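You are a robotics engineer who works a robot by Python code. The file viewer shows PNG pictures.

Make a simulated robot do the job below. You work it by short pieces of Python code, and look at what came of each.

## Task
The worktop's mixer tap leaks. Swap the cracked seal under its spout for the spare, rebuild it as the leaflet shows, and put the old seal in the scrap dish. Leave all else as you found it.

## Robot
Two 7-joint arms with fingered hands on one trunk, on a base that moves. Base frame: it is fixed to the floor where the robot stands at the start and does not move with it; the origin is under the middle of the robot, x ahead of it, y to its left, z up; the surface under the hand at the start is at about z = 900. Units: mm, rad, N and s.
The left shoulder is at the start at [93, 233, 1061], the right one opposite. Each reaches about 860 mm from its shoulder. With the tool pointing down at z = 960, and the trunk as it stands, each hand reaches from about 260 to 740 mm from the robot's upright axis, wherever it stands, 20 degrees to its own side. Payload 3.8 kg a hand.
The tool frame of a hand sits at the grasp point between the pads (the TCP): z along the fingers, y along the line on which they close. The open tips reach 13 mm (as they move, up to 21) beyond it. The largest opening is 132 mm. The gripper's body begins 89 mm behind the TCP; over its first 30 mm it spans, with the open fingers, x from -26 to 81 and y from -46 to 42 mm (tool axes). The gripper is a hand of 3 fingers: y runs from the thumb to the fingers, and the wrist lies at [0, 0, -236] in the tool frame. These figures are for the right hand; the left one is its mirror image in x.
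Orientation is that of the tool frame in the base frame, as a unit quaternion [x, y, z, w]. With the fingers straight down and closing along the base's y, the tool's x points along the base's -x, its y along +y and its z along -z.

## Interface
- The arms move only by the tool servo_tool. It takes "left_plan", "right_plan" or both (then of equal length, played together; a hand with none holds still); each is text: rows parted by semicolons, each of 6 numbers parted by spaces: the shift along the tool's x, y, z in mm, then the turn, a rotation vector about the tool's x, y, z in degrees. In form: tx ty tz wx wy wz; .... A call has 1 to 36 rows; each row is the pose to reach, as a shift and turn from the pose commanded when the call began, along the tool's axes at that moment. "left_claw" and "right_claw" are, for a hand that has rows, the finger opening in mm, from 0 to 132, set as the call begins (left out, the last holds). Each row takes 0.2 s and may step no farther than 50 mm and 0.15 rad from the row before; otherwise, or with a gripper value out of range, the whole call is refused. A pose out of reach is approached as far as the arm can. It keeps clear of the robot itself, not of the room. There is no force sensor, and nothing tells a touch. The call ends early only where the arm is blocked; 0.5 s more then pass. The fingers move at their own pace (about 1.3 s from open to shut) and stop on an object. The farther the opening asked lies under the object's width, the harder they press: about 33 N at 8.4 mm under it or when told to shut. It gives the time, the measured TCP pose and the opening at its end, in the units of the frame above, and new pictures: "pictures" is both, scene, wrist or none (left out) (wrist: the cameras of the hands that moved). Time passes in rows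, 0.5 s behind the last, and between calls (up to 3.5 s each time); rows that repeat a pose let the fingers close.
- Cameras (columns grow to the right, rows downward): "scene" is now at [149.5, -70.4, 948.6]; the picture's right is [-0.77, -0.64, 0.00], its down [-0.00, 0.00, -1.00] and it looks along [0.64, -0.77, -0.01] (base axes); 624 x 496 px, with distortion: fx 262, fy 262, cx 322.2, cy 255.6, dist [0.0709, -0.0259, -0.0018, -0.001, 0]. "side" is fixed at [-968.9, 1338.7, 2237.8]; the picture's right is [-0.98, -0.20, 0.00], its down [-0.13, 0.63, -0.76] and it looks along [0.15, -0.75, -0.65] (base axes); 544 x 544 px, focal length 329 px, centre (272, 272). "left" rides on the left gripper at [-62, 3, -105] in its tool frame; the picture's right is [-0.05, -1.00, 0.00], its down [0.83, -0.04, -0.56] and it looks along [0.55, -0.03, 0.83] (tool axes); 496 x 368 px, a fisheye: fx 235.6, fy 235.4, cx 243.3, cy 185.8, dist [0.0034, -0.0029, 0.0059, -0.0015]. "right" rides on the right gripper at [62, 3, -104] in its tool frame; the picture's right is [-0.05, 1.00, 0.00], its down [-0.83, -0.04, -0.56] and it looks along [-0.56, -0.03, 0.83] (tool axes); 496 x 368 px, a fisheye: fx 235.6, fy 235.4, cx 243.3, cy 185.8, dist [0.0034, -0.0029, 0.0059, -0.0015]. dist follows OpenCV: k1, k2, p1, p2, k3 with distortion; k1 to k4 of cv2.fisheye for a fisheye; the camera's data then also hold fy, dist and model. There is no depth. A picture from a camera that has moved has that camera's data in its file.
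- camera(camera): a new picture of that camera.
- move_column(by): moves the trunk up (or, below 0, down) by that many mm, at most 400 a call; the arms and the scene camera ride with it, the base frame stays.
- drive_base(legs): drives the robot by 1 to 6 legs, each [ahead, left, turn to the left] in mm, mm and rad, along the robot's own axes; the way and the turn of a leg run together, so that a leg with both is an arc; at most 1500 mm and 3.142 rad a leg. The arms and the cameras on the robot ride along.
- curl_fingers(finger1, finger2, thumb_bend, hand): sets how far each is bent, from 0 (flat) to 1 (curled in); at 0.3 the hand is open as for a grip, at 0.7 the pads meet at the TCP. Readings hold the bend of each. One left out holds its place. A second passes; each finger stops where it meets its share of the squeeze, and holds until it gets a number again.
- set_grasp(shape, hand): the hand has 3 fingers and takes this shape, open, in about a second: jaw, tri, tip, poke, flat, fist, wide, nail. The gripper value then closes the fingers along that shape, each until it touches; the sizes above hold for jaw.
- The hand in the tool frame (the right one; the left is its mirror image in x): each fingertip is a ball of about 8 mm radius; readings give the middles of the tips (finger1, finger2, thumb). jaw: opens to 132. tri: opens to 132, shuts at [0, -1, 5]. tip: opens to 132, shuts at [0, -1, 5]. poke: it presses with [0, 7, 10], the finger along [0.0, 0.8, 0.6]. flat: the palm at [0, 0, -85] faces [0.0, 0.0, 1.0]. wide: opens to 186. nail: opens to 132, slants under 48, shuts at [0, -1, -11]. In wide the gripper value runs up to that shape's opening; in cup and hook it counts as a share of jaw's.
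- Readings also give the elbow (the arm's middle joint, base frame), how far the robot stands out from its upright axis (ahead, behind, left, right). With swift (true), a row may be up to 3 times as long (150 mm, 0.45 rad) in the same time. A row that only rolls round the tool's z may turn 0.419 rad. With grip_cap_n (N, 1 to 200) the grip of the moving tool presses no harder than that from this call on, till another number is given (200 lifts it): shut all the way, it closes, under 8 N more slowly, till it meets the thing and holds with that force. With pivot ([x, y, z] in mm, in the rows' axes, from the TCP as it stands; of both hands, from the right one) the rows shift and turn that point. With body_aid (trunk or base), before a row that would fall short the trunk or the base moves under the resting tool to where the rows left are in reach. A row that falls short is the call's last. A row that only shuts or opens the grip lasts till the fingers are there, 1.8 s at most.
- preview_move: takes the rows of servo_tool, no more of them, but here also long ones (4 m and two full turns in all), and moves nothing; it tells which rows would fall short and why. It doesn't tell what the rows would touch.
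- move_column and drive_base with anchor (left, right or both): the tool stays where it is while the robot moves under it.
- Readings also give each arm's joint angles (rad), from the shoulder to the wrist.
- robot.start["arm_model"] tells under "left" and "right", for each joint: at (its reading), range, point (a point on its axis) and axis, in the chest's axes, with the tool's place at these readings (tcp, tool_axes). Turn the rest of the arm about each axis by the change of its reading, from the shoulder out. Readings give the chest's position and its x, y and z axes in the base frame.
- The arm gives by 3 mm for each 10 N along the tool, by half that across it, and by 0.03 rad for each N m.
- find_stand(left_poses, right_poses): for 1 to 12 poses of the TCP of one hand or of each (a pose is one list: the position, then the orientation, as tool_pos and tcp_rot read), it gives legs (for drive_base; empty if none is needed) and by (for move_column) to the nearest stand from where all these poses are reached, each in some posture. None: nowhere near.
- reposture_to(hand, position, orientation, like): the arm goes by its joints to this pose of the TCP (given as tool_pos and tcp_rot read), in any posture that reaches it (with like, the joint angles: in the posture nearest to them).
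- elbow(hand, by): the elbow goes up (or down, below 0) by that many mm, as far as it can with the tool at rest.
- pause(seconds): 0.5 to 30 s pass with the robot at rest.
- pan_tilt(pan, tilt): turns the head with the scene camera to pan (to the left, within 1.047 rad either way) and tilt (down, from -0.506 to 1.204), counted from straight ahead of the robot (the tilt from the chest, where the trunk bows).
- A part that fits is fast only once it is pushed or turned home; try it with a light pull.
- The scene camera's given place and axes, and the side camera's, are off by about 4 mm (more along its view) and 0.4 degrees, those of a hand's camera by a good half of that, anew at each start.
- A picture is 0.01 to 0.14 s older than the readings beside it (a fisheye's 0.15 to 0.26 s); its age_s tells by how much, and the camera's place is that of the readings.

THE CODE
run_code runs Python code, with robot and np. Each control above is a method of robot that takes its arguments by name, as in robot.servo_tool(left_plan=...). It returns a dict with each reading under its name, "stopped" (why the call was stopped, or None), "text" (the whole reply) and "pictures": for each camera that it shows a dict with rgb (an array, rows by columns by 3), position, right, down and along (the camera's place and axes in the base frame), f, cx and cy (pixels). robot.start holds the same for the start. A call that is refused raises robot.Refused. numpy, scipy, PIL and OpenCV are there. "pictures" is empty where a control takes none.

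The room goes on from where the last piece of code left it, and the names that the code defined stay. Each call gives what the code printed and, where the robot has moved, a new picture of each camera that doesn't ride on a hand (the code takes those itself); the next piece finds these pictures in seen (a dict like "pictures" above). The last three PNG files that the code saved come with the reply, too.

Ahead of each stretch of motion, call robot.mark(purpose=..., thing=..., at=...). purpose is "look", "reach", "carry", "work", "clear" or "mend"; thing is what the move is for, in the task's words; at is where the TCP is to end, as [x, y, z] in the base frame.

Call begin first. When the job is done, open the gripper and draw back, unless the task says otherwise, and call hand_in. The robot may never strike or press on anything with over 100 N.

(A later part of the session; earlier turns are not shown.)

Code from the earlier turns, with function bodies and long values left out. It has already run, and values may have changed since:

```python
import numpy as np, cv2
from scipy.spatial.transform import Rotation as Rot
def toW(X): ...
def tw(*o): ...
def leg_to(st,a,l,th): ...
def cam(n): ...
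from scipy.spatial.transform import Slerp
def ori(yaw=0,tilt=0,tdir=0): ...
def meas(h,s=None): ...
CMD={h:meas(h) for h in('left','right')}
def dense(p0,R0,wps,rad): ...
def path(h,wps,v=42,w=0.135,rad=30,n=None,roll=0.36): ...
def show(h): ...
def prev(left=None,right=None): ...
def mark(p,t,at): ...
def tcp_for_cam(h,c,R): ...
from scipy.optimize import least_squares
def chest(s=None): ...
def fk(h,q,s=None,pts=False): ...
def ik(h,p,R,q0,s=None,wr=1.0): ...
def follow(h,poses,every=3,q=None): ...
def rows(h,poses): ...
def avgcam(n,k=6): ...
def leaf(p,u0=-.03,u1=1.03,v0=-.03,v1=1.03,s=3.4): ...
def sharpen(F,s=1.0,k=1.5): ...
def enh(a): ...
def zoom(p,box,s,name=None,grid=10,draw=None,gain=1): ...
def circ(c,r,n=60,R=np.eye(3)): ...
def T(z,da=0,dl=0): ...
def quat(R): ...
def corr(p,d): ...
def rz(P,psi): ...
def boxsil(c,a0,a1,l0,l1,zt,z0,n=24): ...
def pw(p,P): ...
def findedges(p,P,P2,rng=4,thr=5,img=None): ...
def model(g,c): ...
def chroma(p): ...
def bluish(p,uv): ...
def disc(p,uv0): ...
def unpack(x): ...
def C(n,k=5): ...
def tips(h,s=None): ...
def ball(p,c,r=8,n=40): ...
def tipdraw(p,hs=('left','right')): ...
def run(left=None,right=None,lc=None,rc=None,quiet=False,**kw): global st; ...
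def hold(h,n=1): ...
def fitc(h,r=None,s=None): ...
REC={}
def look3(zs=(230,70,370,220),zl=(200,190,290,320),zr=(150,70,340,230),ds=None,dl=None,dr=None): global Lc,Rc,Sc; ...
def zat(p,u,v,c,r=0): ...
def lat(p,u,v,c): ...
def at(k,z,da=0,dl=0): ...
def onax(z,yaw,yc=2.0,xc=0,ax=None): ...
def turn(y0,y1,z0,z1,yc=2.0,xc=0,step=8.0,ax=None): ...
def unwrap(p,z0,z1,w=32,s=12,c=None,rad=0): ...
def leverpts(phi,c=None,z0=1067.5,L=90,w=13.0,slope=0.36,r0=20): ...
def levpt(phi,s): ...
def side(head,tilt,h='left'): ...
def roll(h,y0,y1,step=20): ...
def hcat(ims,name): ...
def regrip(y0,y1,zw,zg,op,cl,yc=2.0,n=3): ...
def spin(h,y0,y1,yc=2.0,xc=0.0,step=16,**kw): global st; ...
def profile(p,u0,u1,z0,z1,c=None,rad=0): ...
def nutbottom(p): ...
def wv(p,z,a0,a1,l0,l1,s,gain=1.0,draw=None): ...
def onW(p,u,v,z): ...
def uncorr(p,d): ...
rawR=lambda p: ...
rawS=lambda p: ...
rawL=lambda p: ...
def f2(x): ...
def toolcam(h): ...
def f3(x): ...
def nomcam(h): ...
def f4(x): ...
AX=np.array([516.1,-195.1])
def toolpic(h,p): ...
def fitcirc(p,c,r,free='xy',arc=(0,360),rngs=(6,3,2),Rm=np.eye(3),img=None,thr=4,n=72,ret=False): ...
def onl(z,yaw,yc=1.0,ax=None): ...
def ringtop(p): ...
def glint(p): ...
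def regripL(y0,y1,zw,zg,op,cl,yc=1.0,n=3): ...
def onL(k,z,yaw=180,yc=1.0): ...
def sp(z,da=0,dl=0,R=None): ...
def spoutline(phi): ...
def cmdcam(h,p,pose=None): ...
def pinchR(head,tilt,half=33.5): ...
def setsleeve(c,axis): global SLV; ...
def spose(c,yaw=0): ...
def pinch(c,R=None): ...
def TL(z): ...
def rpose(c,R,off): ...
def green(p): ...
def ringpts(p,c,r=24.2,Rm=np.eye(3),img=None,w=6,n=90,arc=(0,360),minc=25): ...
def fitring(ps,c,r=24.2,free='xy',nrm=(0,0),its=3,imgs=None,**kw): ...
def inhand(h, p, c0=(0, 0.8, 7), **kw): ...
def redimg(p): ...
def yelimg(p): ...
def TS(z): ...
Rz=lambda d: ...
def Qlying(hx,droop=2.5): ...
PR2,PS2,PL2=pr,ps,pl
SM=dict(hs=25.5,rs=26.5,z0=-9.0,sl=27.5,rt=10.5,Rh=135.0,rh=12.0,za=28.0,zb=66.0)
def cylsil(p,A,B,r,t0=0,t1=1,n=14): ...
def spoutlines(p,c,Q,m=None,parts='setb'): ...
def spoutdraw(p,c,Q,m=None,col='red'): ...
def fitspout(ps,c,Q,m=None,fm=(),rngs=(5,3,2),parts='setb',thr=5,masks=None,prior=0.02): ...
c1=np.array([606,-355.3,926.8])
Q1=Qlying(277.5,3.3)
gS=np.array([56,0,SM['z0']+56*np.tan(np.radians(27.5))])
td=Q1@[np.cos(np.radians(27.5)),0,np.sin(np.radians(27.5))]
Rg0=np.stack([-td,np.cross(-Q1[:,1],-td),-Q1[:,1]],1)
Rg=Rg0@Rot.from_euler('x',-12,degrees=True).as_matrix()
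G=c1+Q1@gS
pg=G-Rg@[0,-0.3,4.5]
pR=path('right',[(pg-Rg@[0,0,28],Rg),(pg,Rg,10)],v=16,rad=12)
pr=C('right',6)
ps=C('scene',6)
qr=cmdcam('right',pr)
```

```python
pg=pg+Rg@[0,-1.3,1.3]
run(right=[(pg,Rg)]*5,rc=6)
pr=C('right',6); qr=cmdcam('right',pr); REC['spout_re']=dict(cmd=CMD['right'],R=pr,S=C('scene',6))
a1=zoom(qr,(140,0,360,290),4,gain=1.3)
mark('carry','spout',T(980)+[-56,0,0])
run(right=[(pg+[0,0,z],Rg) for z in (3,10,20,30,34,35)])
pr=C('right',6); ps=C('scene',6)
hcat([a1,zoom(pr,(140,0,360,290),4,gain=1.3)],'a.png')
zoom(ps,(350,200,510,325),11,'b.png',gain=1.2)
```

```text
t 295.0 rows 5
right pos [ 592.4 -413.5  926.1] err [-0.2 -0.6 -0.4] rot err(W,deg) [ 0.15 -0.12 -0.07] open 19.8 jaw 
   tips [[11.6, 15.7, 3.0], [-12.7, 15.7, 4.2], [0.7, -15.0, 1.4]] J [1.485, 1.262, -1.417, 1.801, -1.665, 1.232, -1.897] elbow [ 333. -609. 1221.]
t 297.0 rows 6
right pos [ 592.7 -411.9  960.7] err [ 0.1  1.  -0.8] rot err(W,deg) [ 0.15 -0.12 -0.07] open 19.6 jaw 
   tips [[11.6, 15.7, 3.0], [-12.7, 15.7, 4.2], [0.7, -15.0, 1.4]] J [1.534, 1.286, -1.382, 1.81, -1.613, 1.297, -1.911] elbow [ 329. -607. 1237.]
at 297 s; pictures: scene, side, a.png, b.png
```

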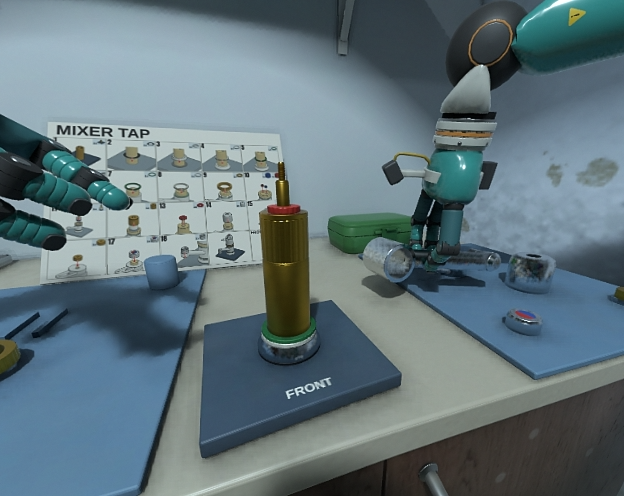

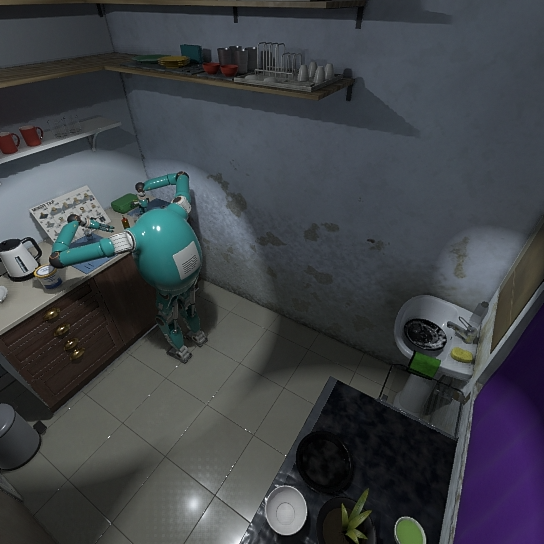

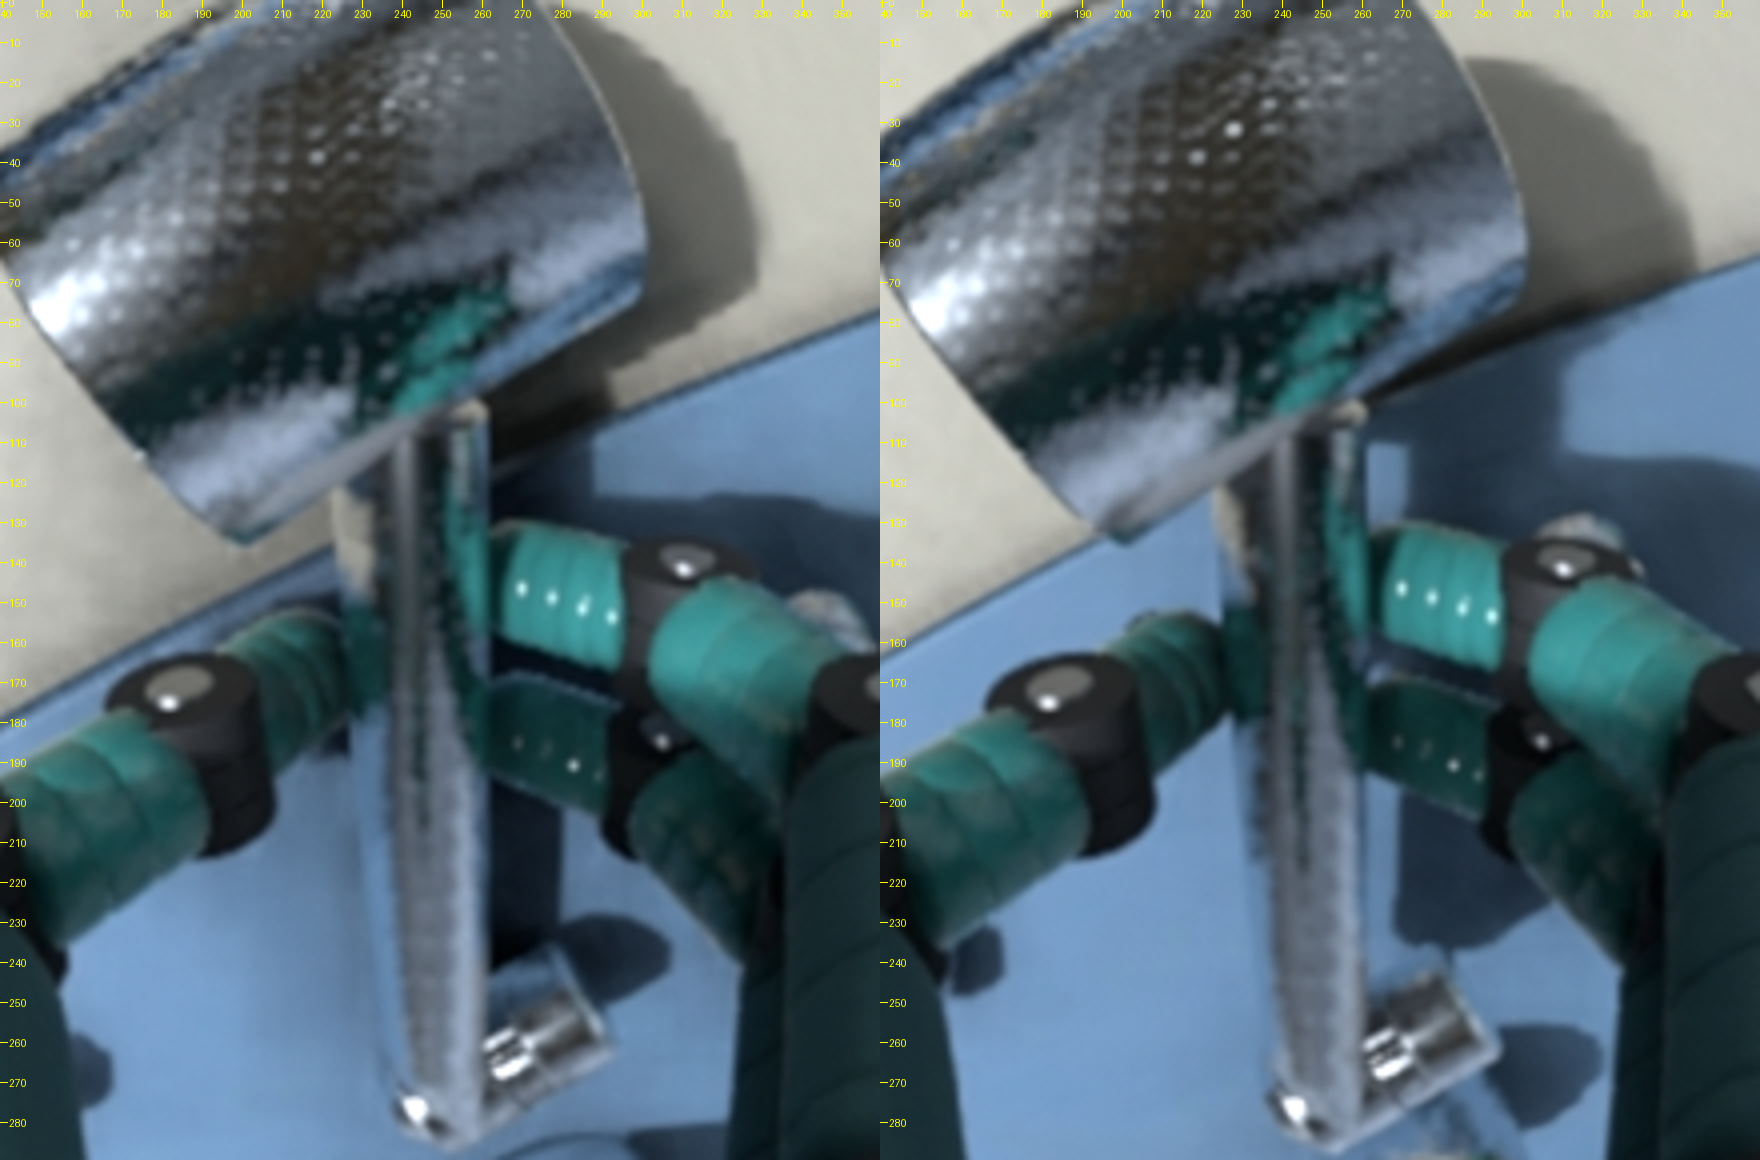

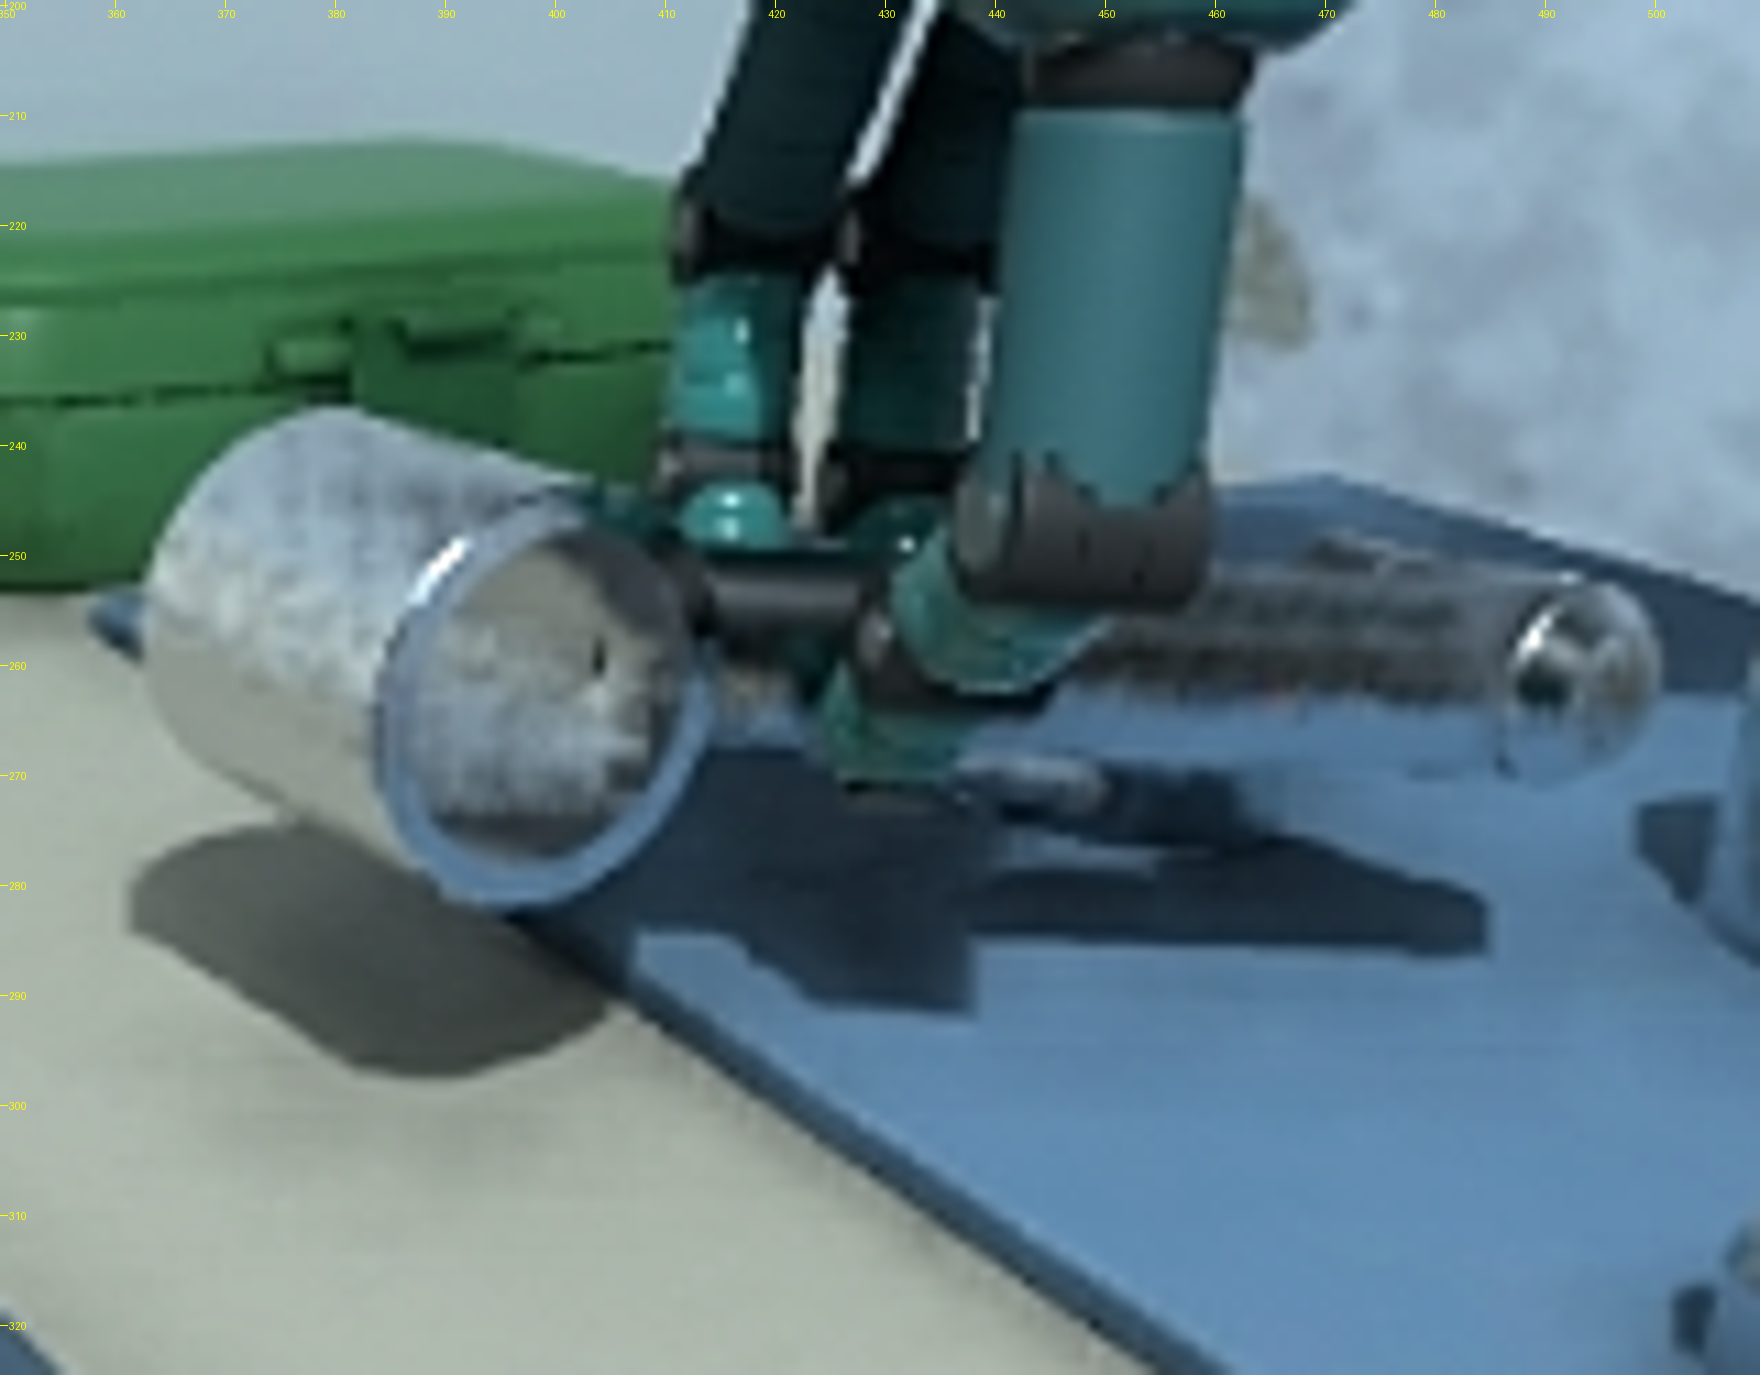

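```python
pg0=pg-Rg@[0,-1.3,1.3]
c1b=c1+[-1.5,-0.5,0]
SLV=(Rg.T@(c1b-pg),Rg.T@Q1)
def sp2(c,Q): 
    R=Q@SLV[1].T; return (np.array(c,float)-R@SLV[0],R)
def spnow(pose=None):
    p,R=pose or CMD['right']; return p+R@SLV[0],R@SLV[1]
Qf=Rz(185); sl=Slerp([0,1],Rot.from_matrix([Q1,Qf]))
pR=path('right',[sp2([600,-350,1020],sl(.15).as_matrix()),sp2([560,-290,1115],sl(.75).as_matrix()),sp2(T(1130,4,-22),Qf),sp2(T(1130),Qf),(*sp2(T(1086),Qf),14)],v=30,w=0.115,rad=14)
pR+=[pR[-1]]
for ps_ in pR:
    c,Q=spnow(ps_); 
    rim=np.vstack([circ(c+Q@[0,0,z],26.5,24,Q) for z in(-25,0,25)]); d=np.hypot(*(rim[:,:2]-AX).T)
    print(np.round(c),'low',round(rim[:,2].min()),'dmin',round(d.min()),'head',np.round(c+Q@[135,0,45]),'tcp',np.round(ps_[0]))
prev(right=pR); follow('right',pR,4)
```

```text
[ 604. -355.  973.] low 945 dmin 148 head [ 572. -493.  962.] tcp [ 590. -411.  971.]
[ 602. -352.  994.] low 965 dmin 145 head [ 560. -487.  978.] tcp [ 584. -408.  991.]
[ 600. -350. 1014.] low 984 dmin 141 head [ 548. -481.  995.] tcp [ 579. -404. 1009.]
[ 598. -345. 1028.] low 996 dmin 135 head [ 536. -471. 1005.] tcp [ 573. -397. 1022.]
[ 595. -339. 1038.] low 1005 dmin 128 head [ 524. -459. 1014.] tcp [ 566. -389. 1031.]
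[ 593. -333. 1048.] low 1014 dmin 122 head [ 511. -447. 1023.] tcp [ 560. -380. 1041.]
[ 590. -327. 1058.] low 1023 dmin 115 head [ 499. -434. 1033.] tcp [ 553. -372. 1050.]
[ 586. -322. 1067.] low 1031 dmin 109 head [ 487. -421. 1043.] tcp [ 546. -364. 1060.]
[ 583. -316. 1076.] low 1039 dmin 103 head [ 476. -408. 1054.] tcp [ 540. -355. 1069.]
[ 579. -311. 1084.] low 1048 dmin 97 head [ 465. -394. 1066.] tcp [ 533. -347. 1079.]
[ 575. -306. 1092.] low 1056 dmin 91 head [ 455. -380. 1078.] tcp [ 527. -338. 1088.]
[ 571. -301. 1099.] low 1064 dmin 85 head [ 445. -367. 1091.] tcp [ 520. -330. 1098.]
[ 566. -296. 1107.] low 1072 dmin 79 head [ 436. -353. 1104.] tcp [ 514. -322. 1108.]
[ 561. -291. 1113.] low 1079 dmin 72 head [ 427. -339. 1117.] tcp [ 507. -313. 1116.]
[ 554. -278. 1118.] low 1085 dmin 59 head [ 418. -318. 1130.] tcp [ 499. -297. 1124.]
[ 546. -262. 1121.] low 1090 dmin 42 head [ 408. -294. 1141.] tcp [ 490. -278. 1131.]
[ 537. -246. 1125.] low 1095 dmin 26 head [ 400. -270. 1153.] tcp [ 481. -259. 1137.]
[ 528. -230. 1128.] low 1101 dmin 10 head [ 392. -247. 1165.] tcp [ 473. -240. 1144.]
[ 519. -211. 1130.] low 1105 dmin 11 head [ 385. -223. 1175.] tcp [ 465. -219. 1149.]
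[ 516. -195. 1121.] low 1096 dmin 26 head [ 382. -207. 1166.] tcp [ 462. -203. 1140.]
[ 516. -195. 1107.] low 1082 dmin 26 head [ 382. -207. 1152.] tcp [ 462. -203. 1126.]
[ 516. -195. 1093.] low 1068 dmin 26 head [ 382. -207. 1138.] tcp [ 462. -203. 1112.]
[ 516. -195. 1086.] low 1061 dmin 26 head [ 382. -207. 1131.] tcp [ 462. -203. 1105.]
[ 516. -195. 1086.] low 1061 dmin 26 head [ 382. -207. 1131.] tcp [ 462. -203. 1105.]
24 rows: every row is in reach
right fingertips at the last pose, as now bent (base frame): [[365.0, -351.0, 1085.0], [345.0, -345.0, 1097.0], [370.0, -347.0, 1118.0]]
0 [ 1.55  1.29 -1.37  1.78 -1.55  1.33 -1.91] 0.0 [ 331. -609. 1240.]
4 [ 1.6   1.26 -1.29  1.56 -1.14  1.54 -1.82] 0.0 [ 339. -599. 1251.]
8 [ 1.58  1.25 -1.25  1.45 -0.81  1.6  -1.61] 0.0 [ 340. -600. 1246.]
12 [ 1.5   1.32 -1.23  1.5  -0.49  1.51 -1.35] 0.0 [ 322. -617. 1238.]
16 [ 1.39  1.41 -1.2   1.78 -0.19  1.16 -1.14] 0.0 [ 293. -639. 1230.]
20 [ 1.32  1.39 -1.21  1.98 -0.09  0.86 -1.12] 0.0 [ 294. -640. 1213.]
23 [ 1.28  1.37 -1.22  1.97 -0.1   0.85 -1.16] 0.0 [ 296. -639. 1203.]
at 297 s; pictures: scene, side
```

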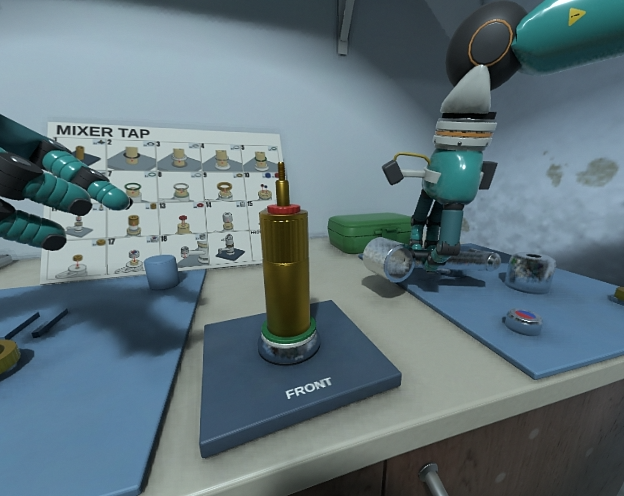

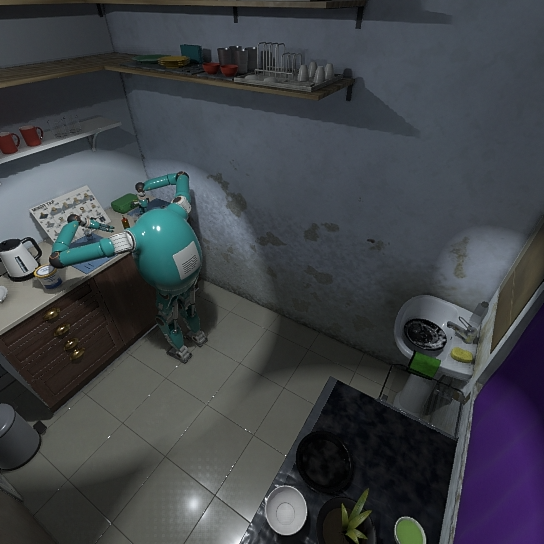

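```python
run(right=pR)
pr=C('right',6); ps=C('scene',8); pl=C('left',8)
c,Q=spnow()
hcat([zoom(REC['spout_re']['R'],(140,0,360,290),4,gain=1.3),zoom(pr,(140,0,360,290),4,gain=1.3)],'a.png')
hcat([unwrap(ps,1015,1125,42,10),unwrap(pl,1015,1125,42,10)],'b.png')
```

```text
t 302.1 rows 24
right pos [ 462.  -204.3 1104.1] err [ 0.4 -1.6 -1.2] rot err(W,deg) [-0.16  0.38  0.18] open 19.5 jaw 
   tips [[11.6, 15.7, 3.0], [-12.7, 15.7, 4.2], [-0.2, -14.2, 1.8]] J [1.274, 1.368, -1.213, 1.963, -0.106, 0.862, -1.154] elbow [ 297. -639. 1203.]
at 302 s; pictures: scene, side, a.png, b.png
```

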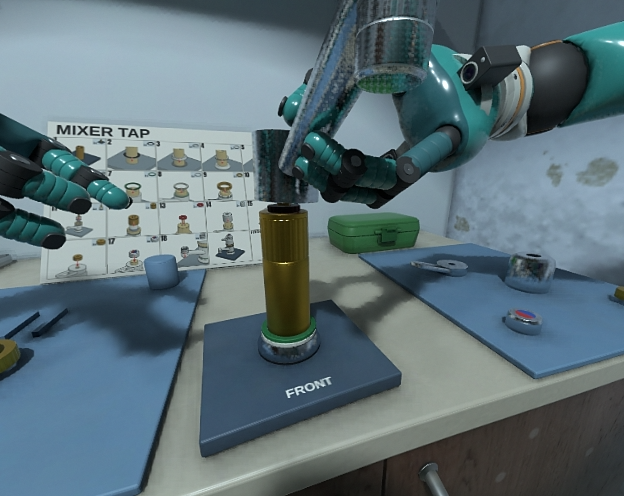

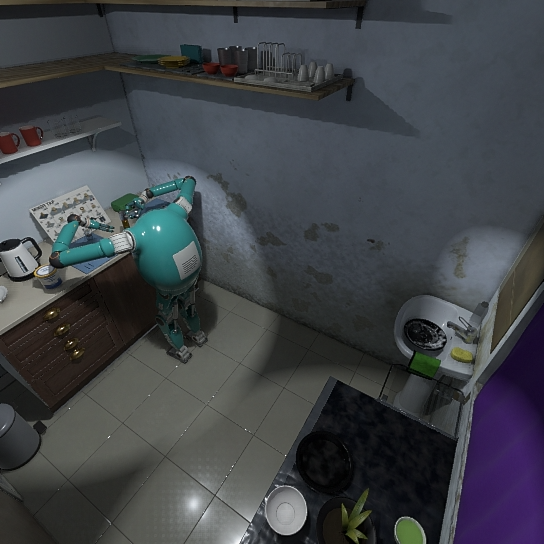

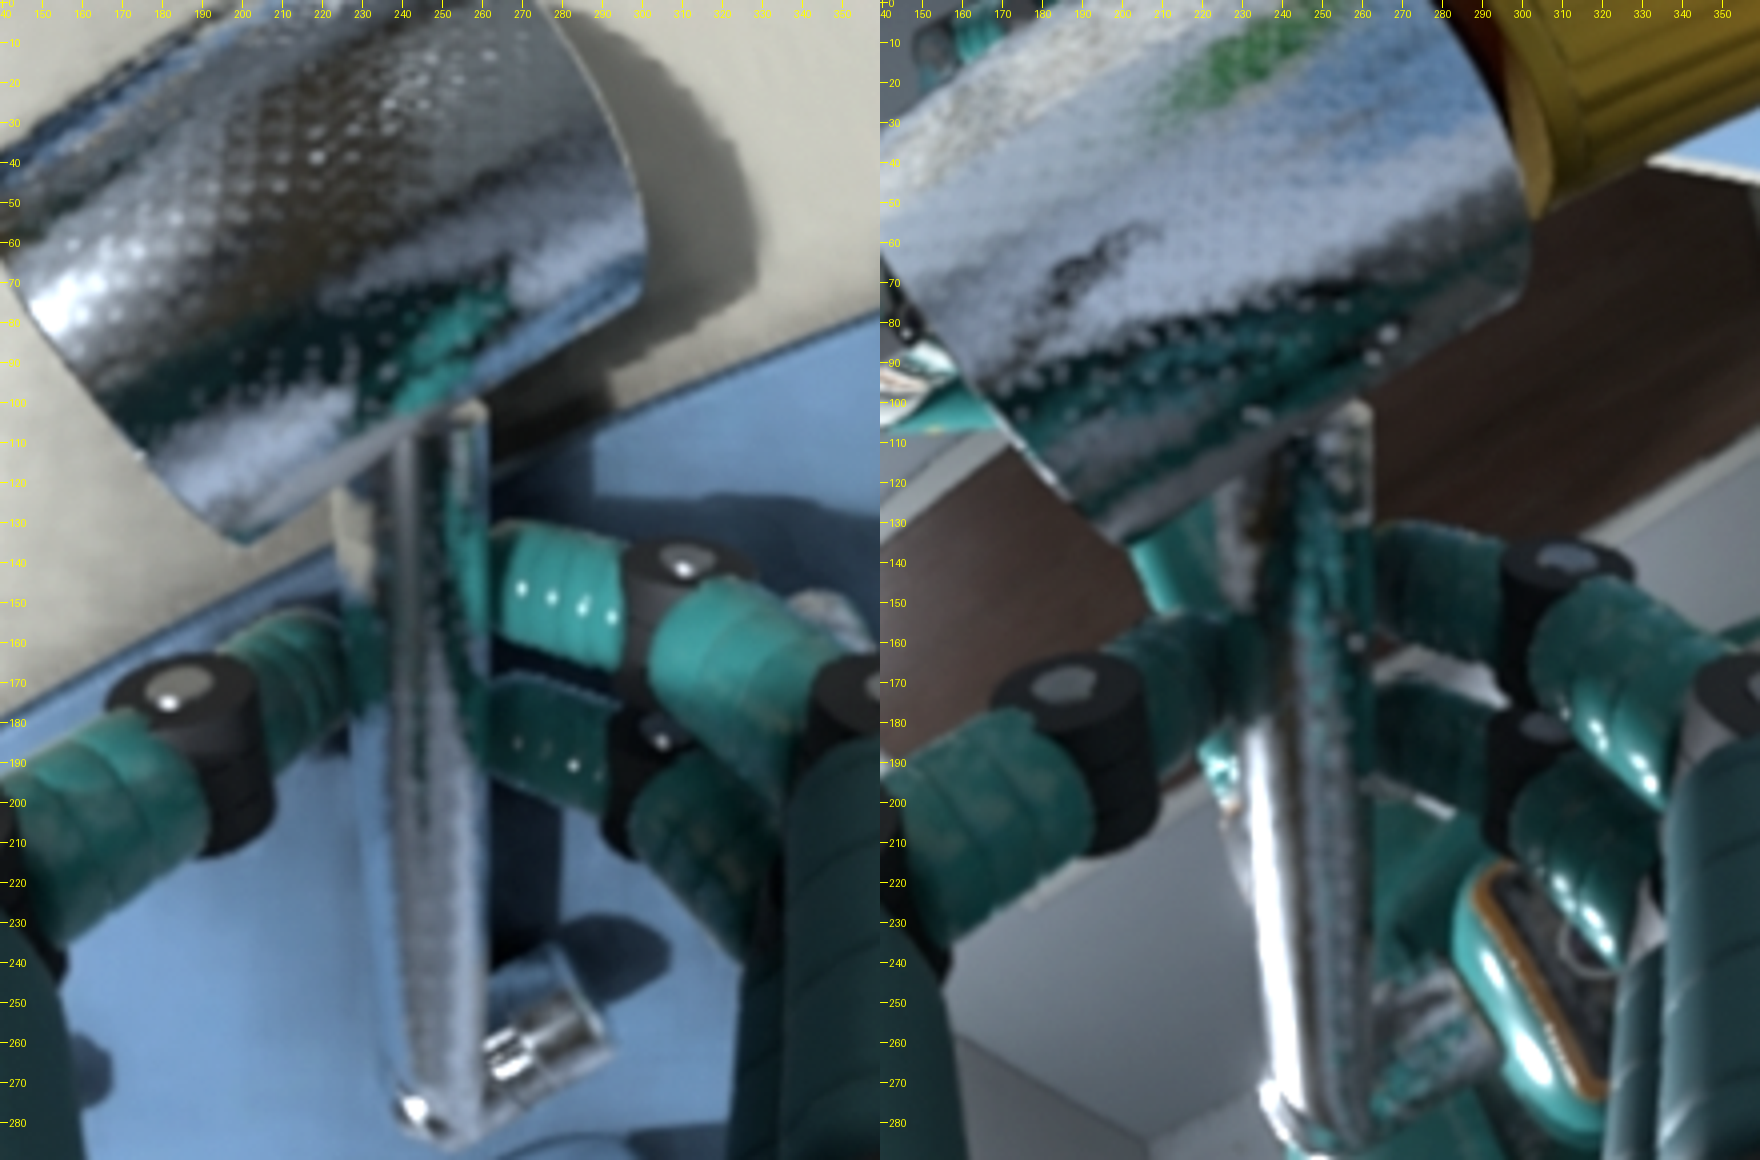

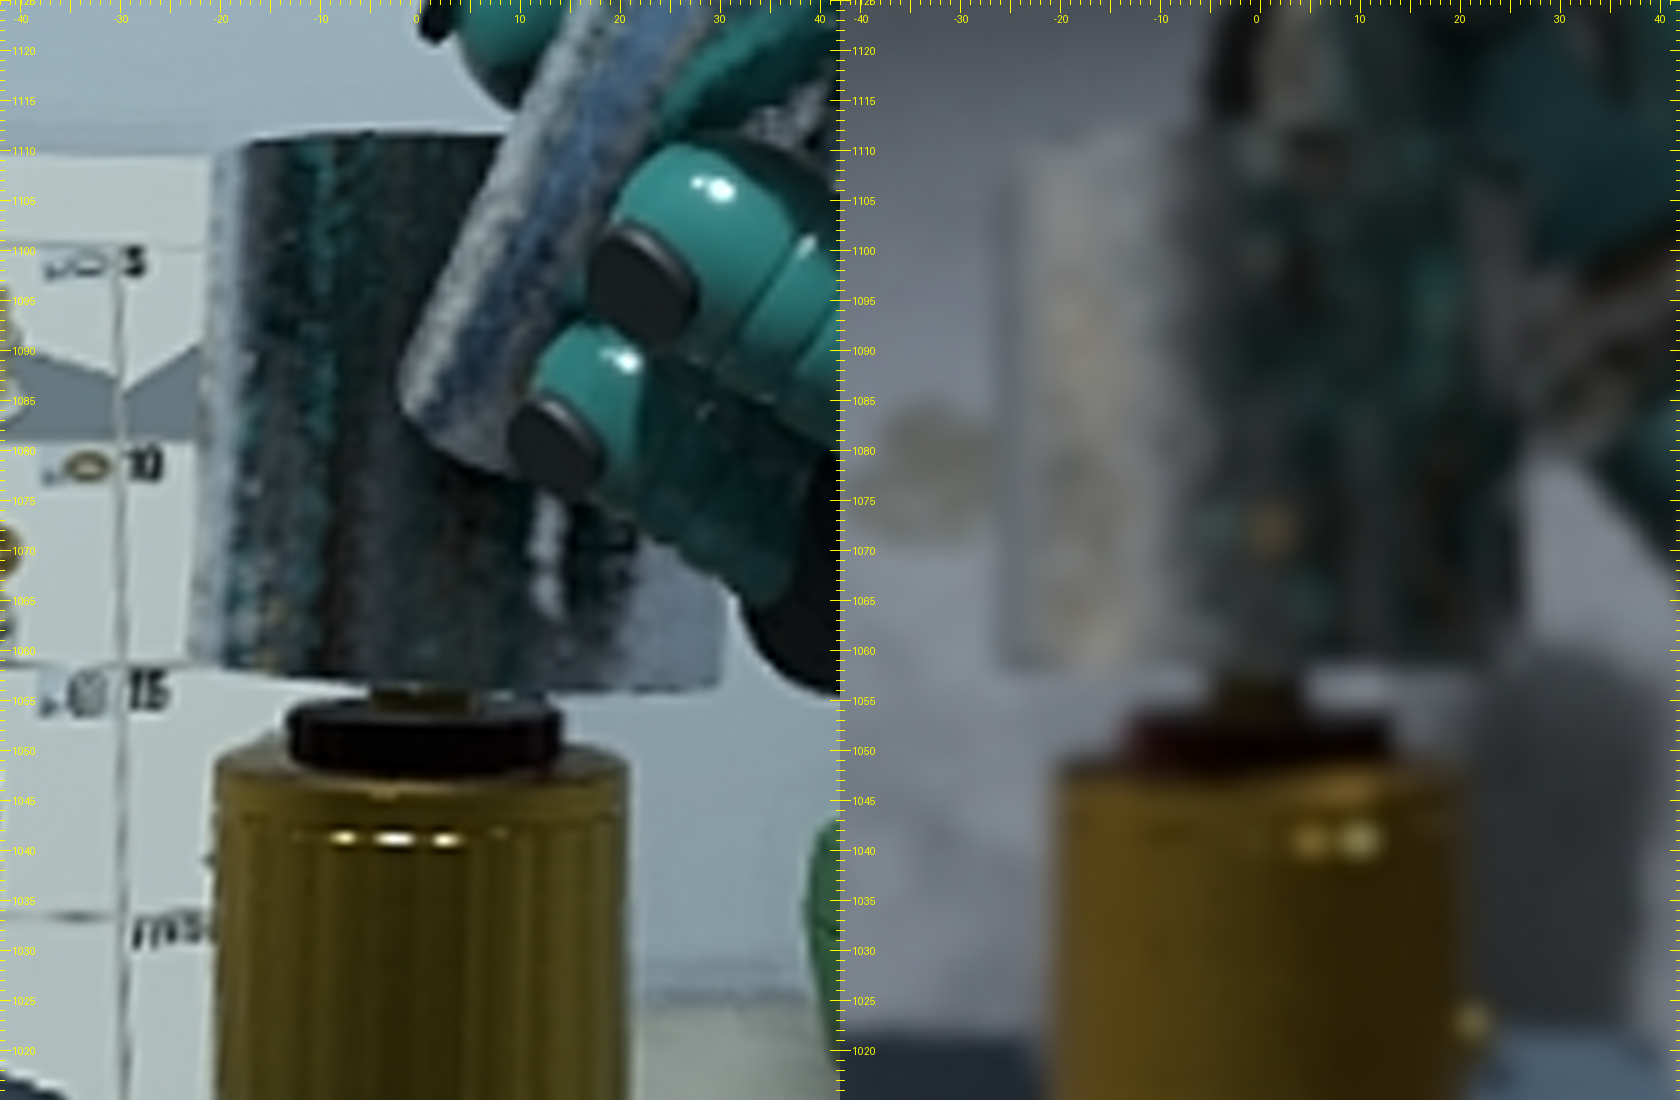

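```python
def sideimg(p,z0,z1,w=42,s=10,c=None):
    c=AX if c is None else c; o=toW(p['position']); d=np.array(c)-o[:2]; d/=np.linalg.norm(d); e=np.array([d[1],-d[0]])
    Z,U=np.meshgrid(np.arange(z1,z0,-1/s),np.arange(-w,w,1/s),indexing='ij')
    P=np.concatenate([np.array(c)+U[...,None]*e,Z[...,None]],-1); uv=pw(p,P).astype(np.float32)
    return cv2.remap(p['rgb'].astype(np.float32),uv[...,0],uv[...,1],cv2.INTER_CUBIC),e
from scipy.ndimage import gaussian_filter1d
def vedge(p,z0,z1,u0,u1,c=None):
    im,e=sideimg(p,z0,z1,c=c); pr_=im.mean(0); g=np.linalg.norm(gaussian_filter1d(pr_,4,axis=0,order=1),axis=1); U=np.arange(-42,42,.1)[:len(g)]
    m=(U>u0)&(U<u1); return round(float(U[m][g[m].argmax()]),2)
for nm,p,L,Rr in(('scene',ps,(-25.5,-20.3),(27,33)),('left',pl,(-29,-24),(24,30))):
    print(nm,sideimg(p,1000,1010)[1],toW(p['position']))
    print('  post',[(z,vedge(p,z,z+10,-24,-17),vedge(p,z,z+10,17,24)) for z in(960,985,1010,1033)])
    print('  sleeve',[(z,vedge(p,z,z+6,*L),vedge(p,z,z+6,*Rr)) for z in range(1059,1106,7)])
q=cmdcam('right',pr)
zoom(q,(120,0,400,200),6,'a.png',gain=1.4,draw=spoutdraw(q,c,Q)+[(circ(T(z),20.7),'yellow') for z in(1049,1020,990)])
```

```text
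scene [-0.153 -0.988] [ 288.671 -159.902 1080.731]
  post [(960, -20.9, 20.6), (985, -21.0, 20.9), (1010, -20.7, 20.9), (1033, -20.8, 20.8)]
  sleeve [(1059, -23.3, 32.3), (1066, -22.9, 30.5), (1073, -25.5, 27.0), (1080, -20.9, 28.9), (1087, -23.4, 32.6), (1094, -21.4, 27.9), (1101, -21.1, 31.2)]
left [-0.999 -0.045] [ 504.627   60.907 1080.64 ]
  post [(960, -21.0, 20.4), (985, -20.4, 20.3), (1010, -21.6, 20.7), (1033, -20.4, 19.6)]
  sleeve [(1059, -26.6, 26.5), (1066, -26.4, 26.4), (1073, -24.4, 26.4), (1080, -26.9, 26.0), (1087, -26.9, 25.4), (1094, -27.1, 26.0), (1101, -24.1, 27.2)]
at 302 s; pictures: a.png
```

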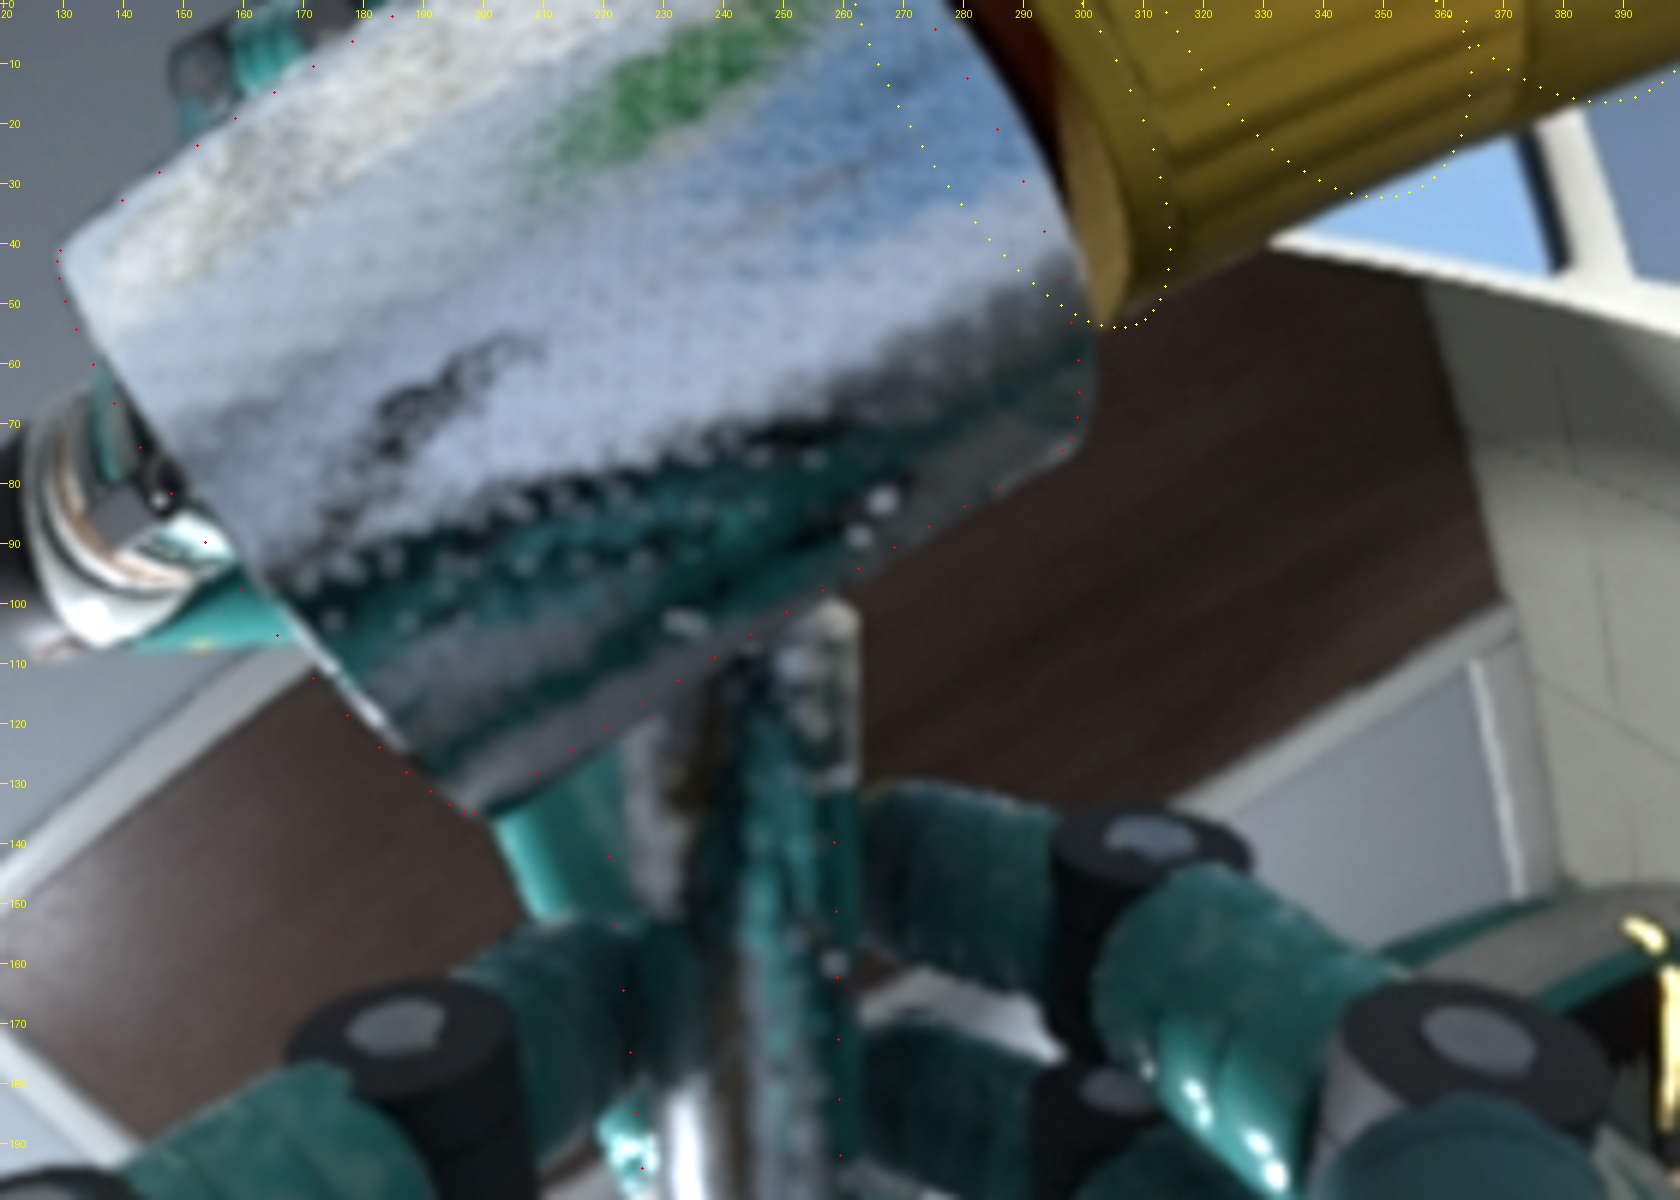

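```python
def setreal(bottom,lean):
    global SLV
    ax=np.array([np.tan(np.radians(lean[0])),np.tan(np.radians(lean[1])),1]); ax/=np.linalg.norm(ax)
    k=np.cross([0,0,1],ax); Qr=Rot.from_rotvec(k).as_matrix()@Qf
    p,R=CMD['right']; SLV=(R.T@(np.array(bottom)+25.5*ax-p),R.T@Qr)
setreal([AX[0]-0.14,AX[1]-3.62,1058],(0.1,-2.5))
sb=lambda z,da=0,dl=0:sp2(T(z+25.5,da,dl),Qf)
run(right=[sb(1056),sb(1053),sb(1052),sb(1052)])
pr=C('right',6); ps=C('scene',8); pl=C('left',8)
hcat([unwrap(ps,1015,1125,42,10),unwrap(pl,1015,1125,42,10)],'b.png')
for nm,p,L,Rr in(('scene',ps,(-29,-24),(24,29)),('left',pl,(-29,-24),(24,29))):
    print('  post',[(z,vedge(p,z,z+10,-24,-17),vedge(p,z,z+10,17,24)) for z in(960,985,1010,1033)])
    print('  sleeve',[(z,vedge(p,z,z+5,*L),vedge(p,z,z+5,*Rr)) for z in range(1053,1100,6)])
```

```text
t 303.0 rows 4
right pos [ 461.9 -197.4 1098.7] err [ 0.3 -0.3 -0.6] rot err(W,deg) [0.11 0.   0.15] open 19.4 jaw 
   tips [[11.6, 15.7, 3.0], [-12.7, 15.7, 4.2], [-0.2, -14.2, 1.8]] J [1.306, 1.358, -1.234, 1.97, -0.15, 0.84, -1.114] elbow [ 300. -637. 1204.]
  post [(960, -20.9, 20.5), (985, -21.0, 20.8), (1010, -20.7, 20.9), (1033, -20.8, 20.8)]
  sleeve [(1053, -29.0, 27.2), (1059, -27.8, 24.5), (1065, -27.7, 27.5), (1071, -24.1, 28.8), (1077, -29.0, 25.4), (1083, -24.1, 24.6), (1089, -27.4, 27.0), (1095, -24.1, 24.0)]
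  post [(960, -20.9, 20.4), (985, -20.4, 20.2), (1010, -21.6, 20.7), (1033, -20.4, 19.5)]
  sleeve [(1053, -28.0, 24.0), (1059, -27.6, 25.2), (1065, -27.8, 26.1), (1071, -24.3, 26.0), (1077, -25.5, 25.9), (1083, -28.0, 25.4), (1089, -28.3, 27.5), (1095, -24.3, 26.8)]
at 303 s; pictures: scene, side, b.png
```

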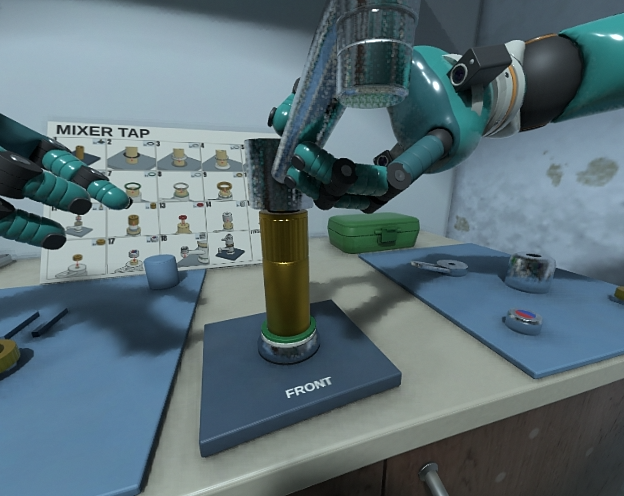

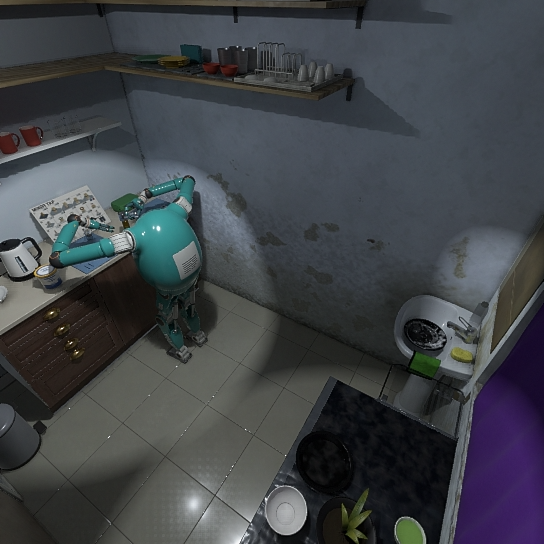

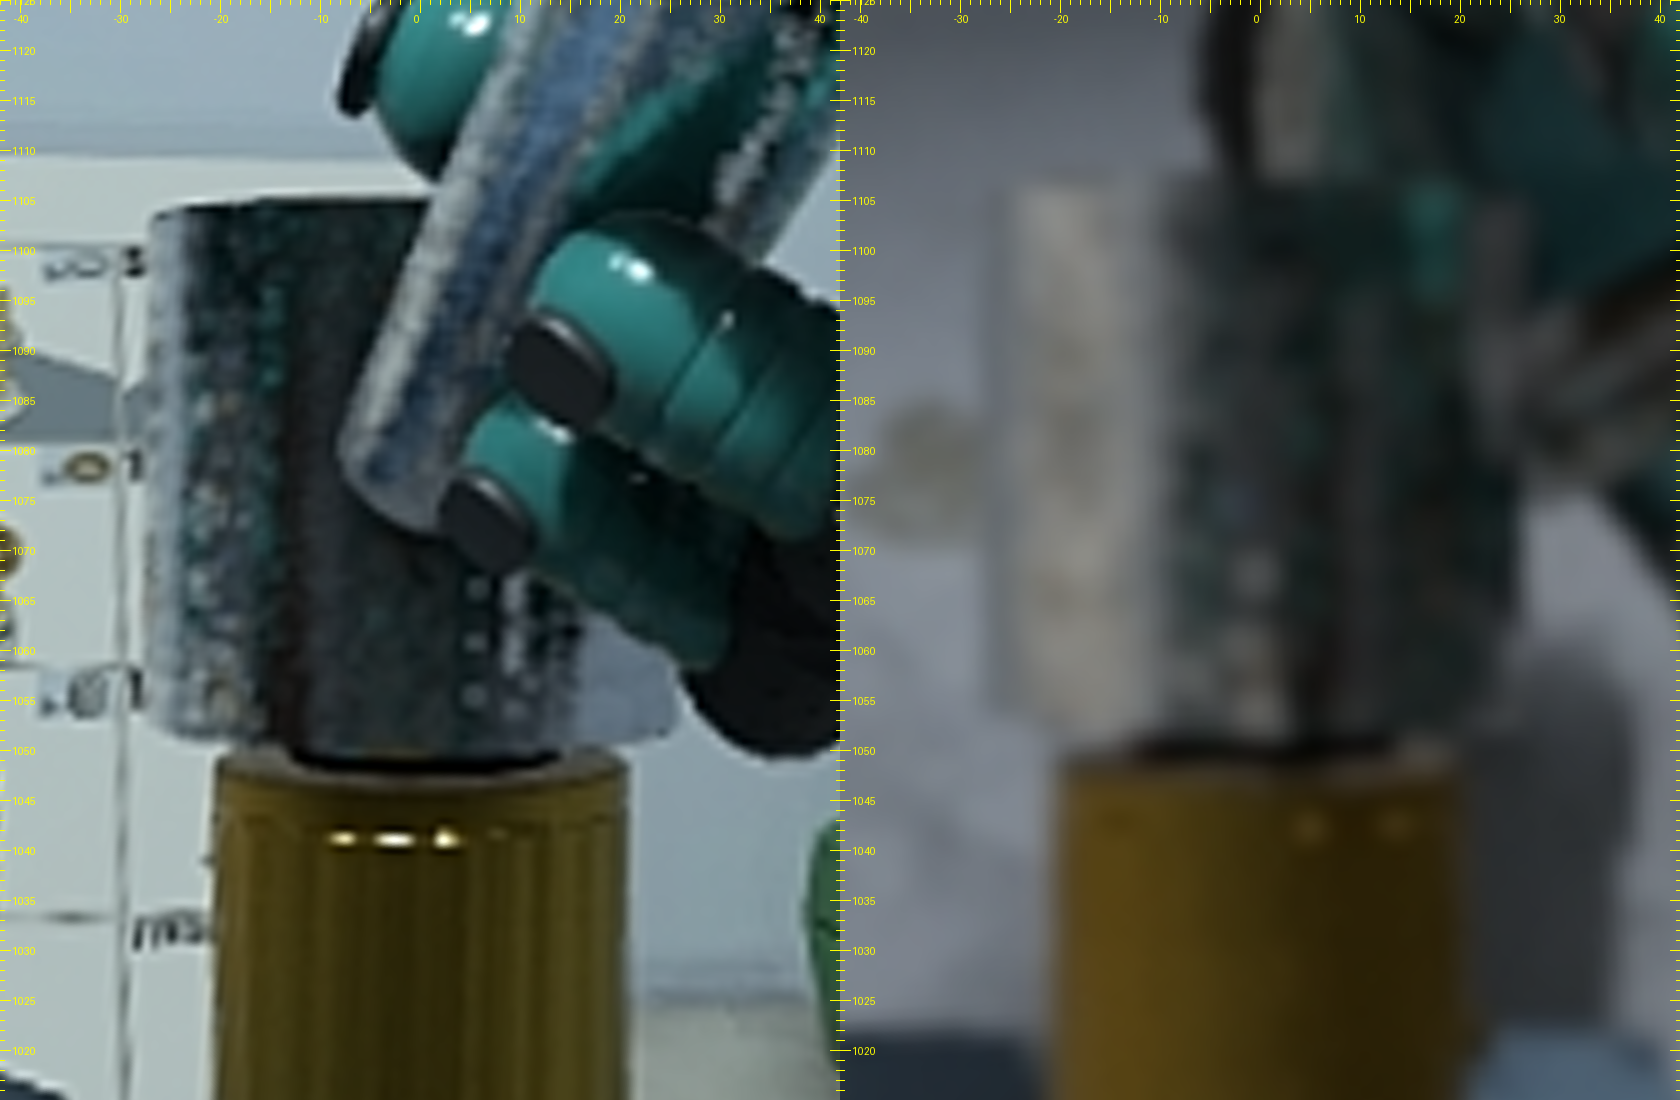

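```python
setreal([AX[0]+0.4,AX[1]+0.85,1052.8],(0.1,-0.5))
run(right=[sb(z) for z in (1052,1050,1047.5,1045,1042,1038,1034,1030,1029)])
pr=C('right',6); ps=C('scene',8); pl=C('left',8)
hcat([unwrap(ps,995,1105,42,10),unwrap(pl,995,1105,42,10)],'b.png')
hcat([zoom(REC['spout_re']['R'],(140,0,360,290),4,gain=1.3),zoom(pr,(140,0,360,290),4,gain=1.3)],'a.png')
```

```text
t 305.1 rows 9
right pos [ 460.1 -196.8 1073.7] err [-1.1  0.8 -1.7] rot err(W,deg) [0.14 0.24 0.14] open 18.8 jaw 
   tips [[11.6, 15.7, 3.0], [-12.7, 15.7, 4.2], [0.3, -15.4, 3.1]] J [1.265, 1.337, -1.244, 1.965, -0.175, 0.827, -1.145] elbow [ 304. -636. 1192.]
at 305 s; pictures: scene, side, b.png, a.png
```

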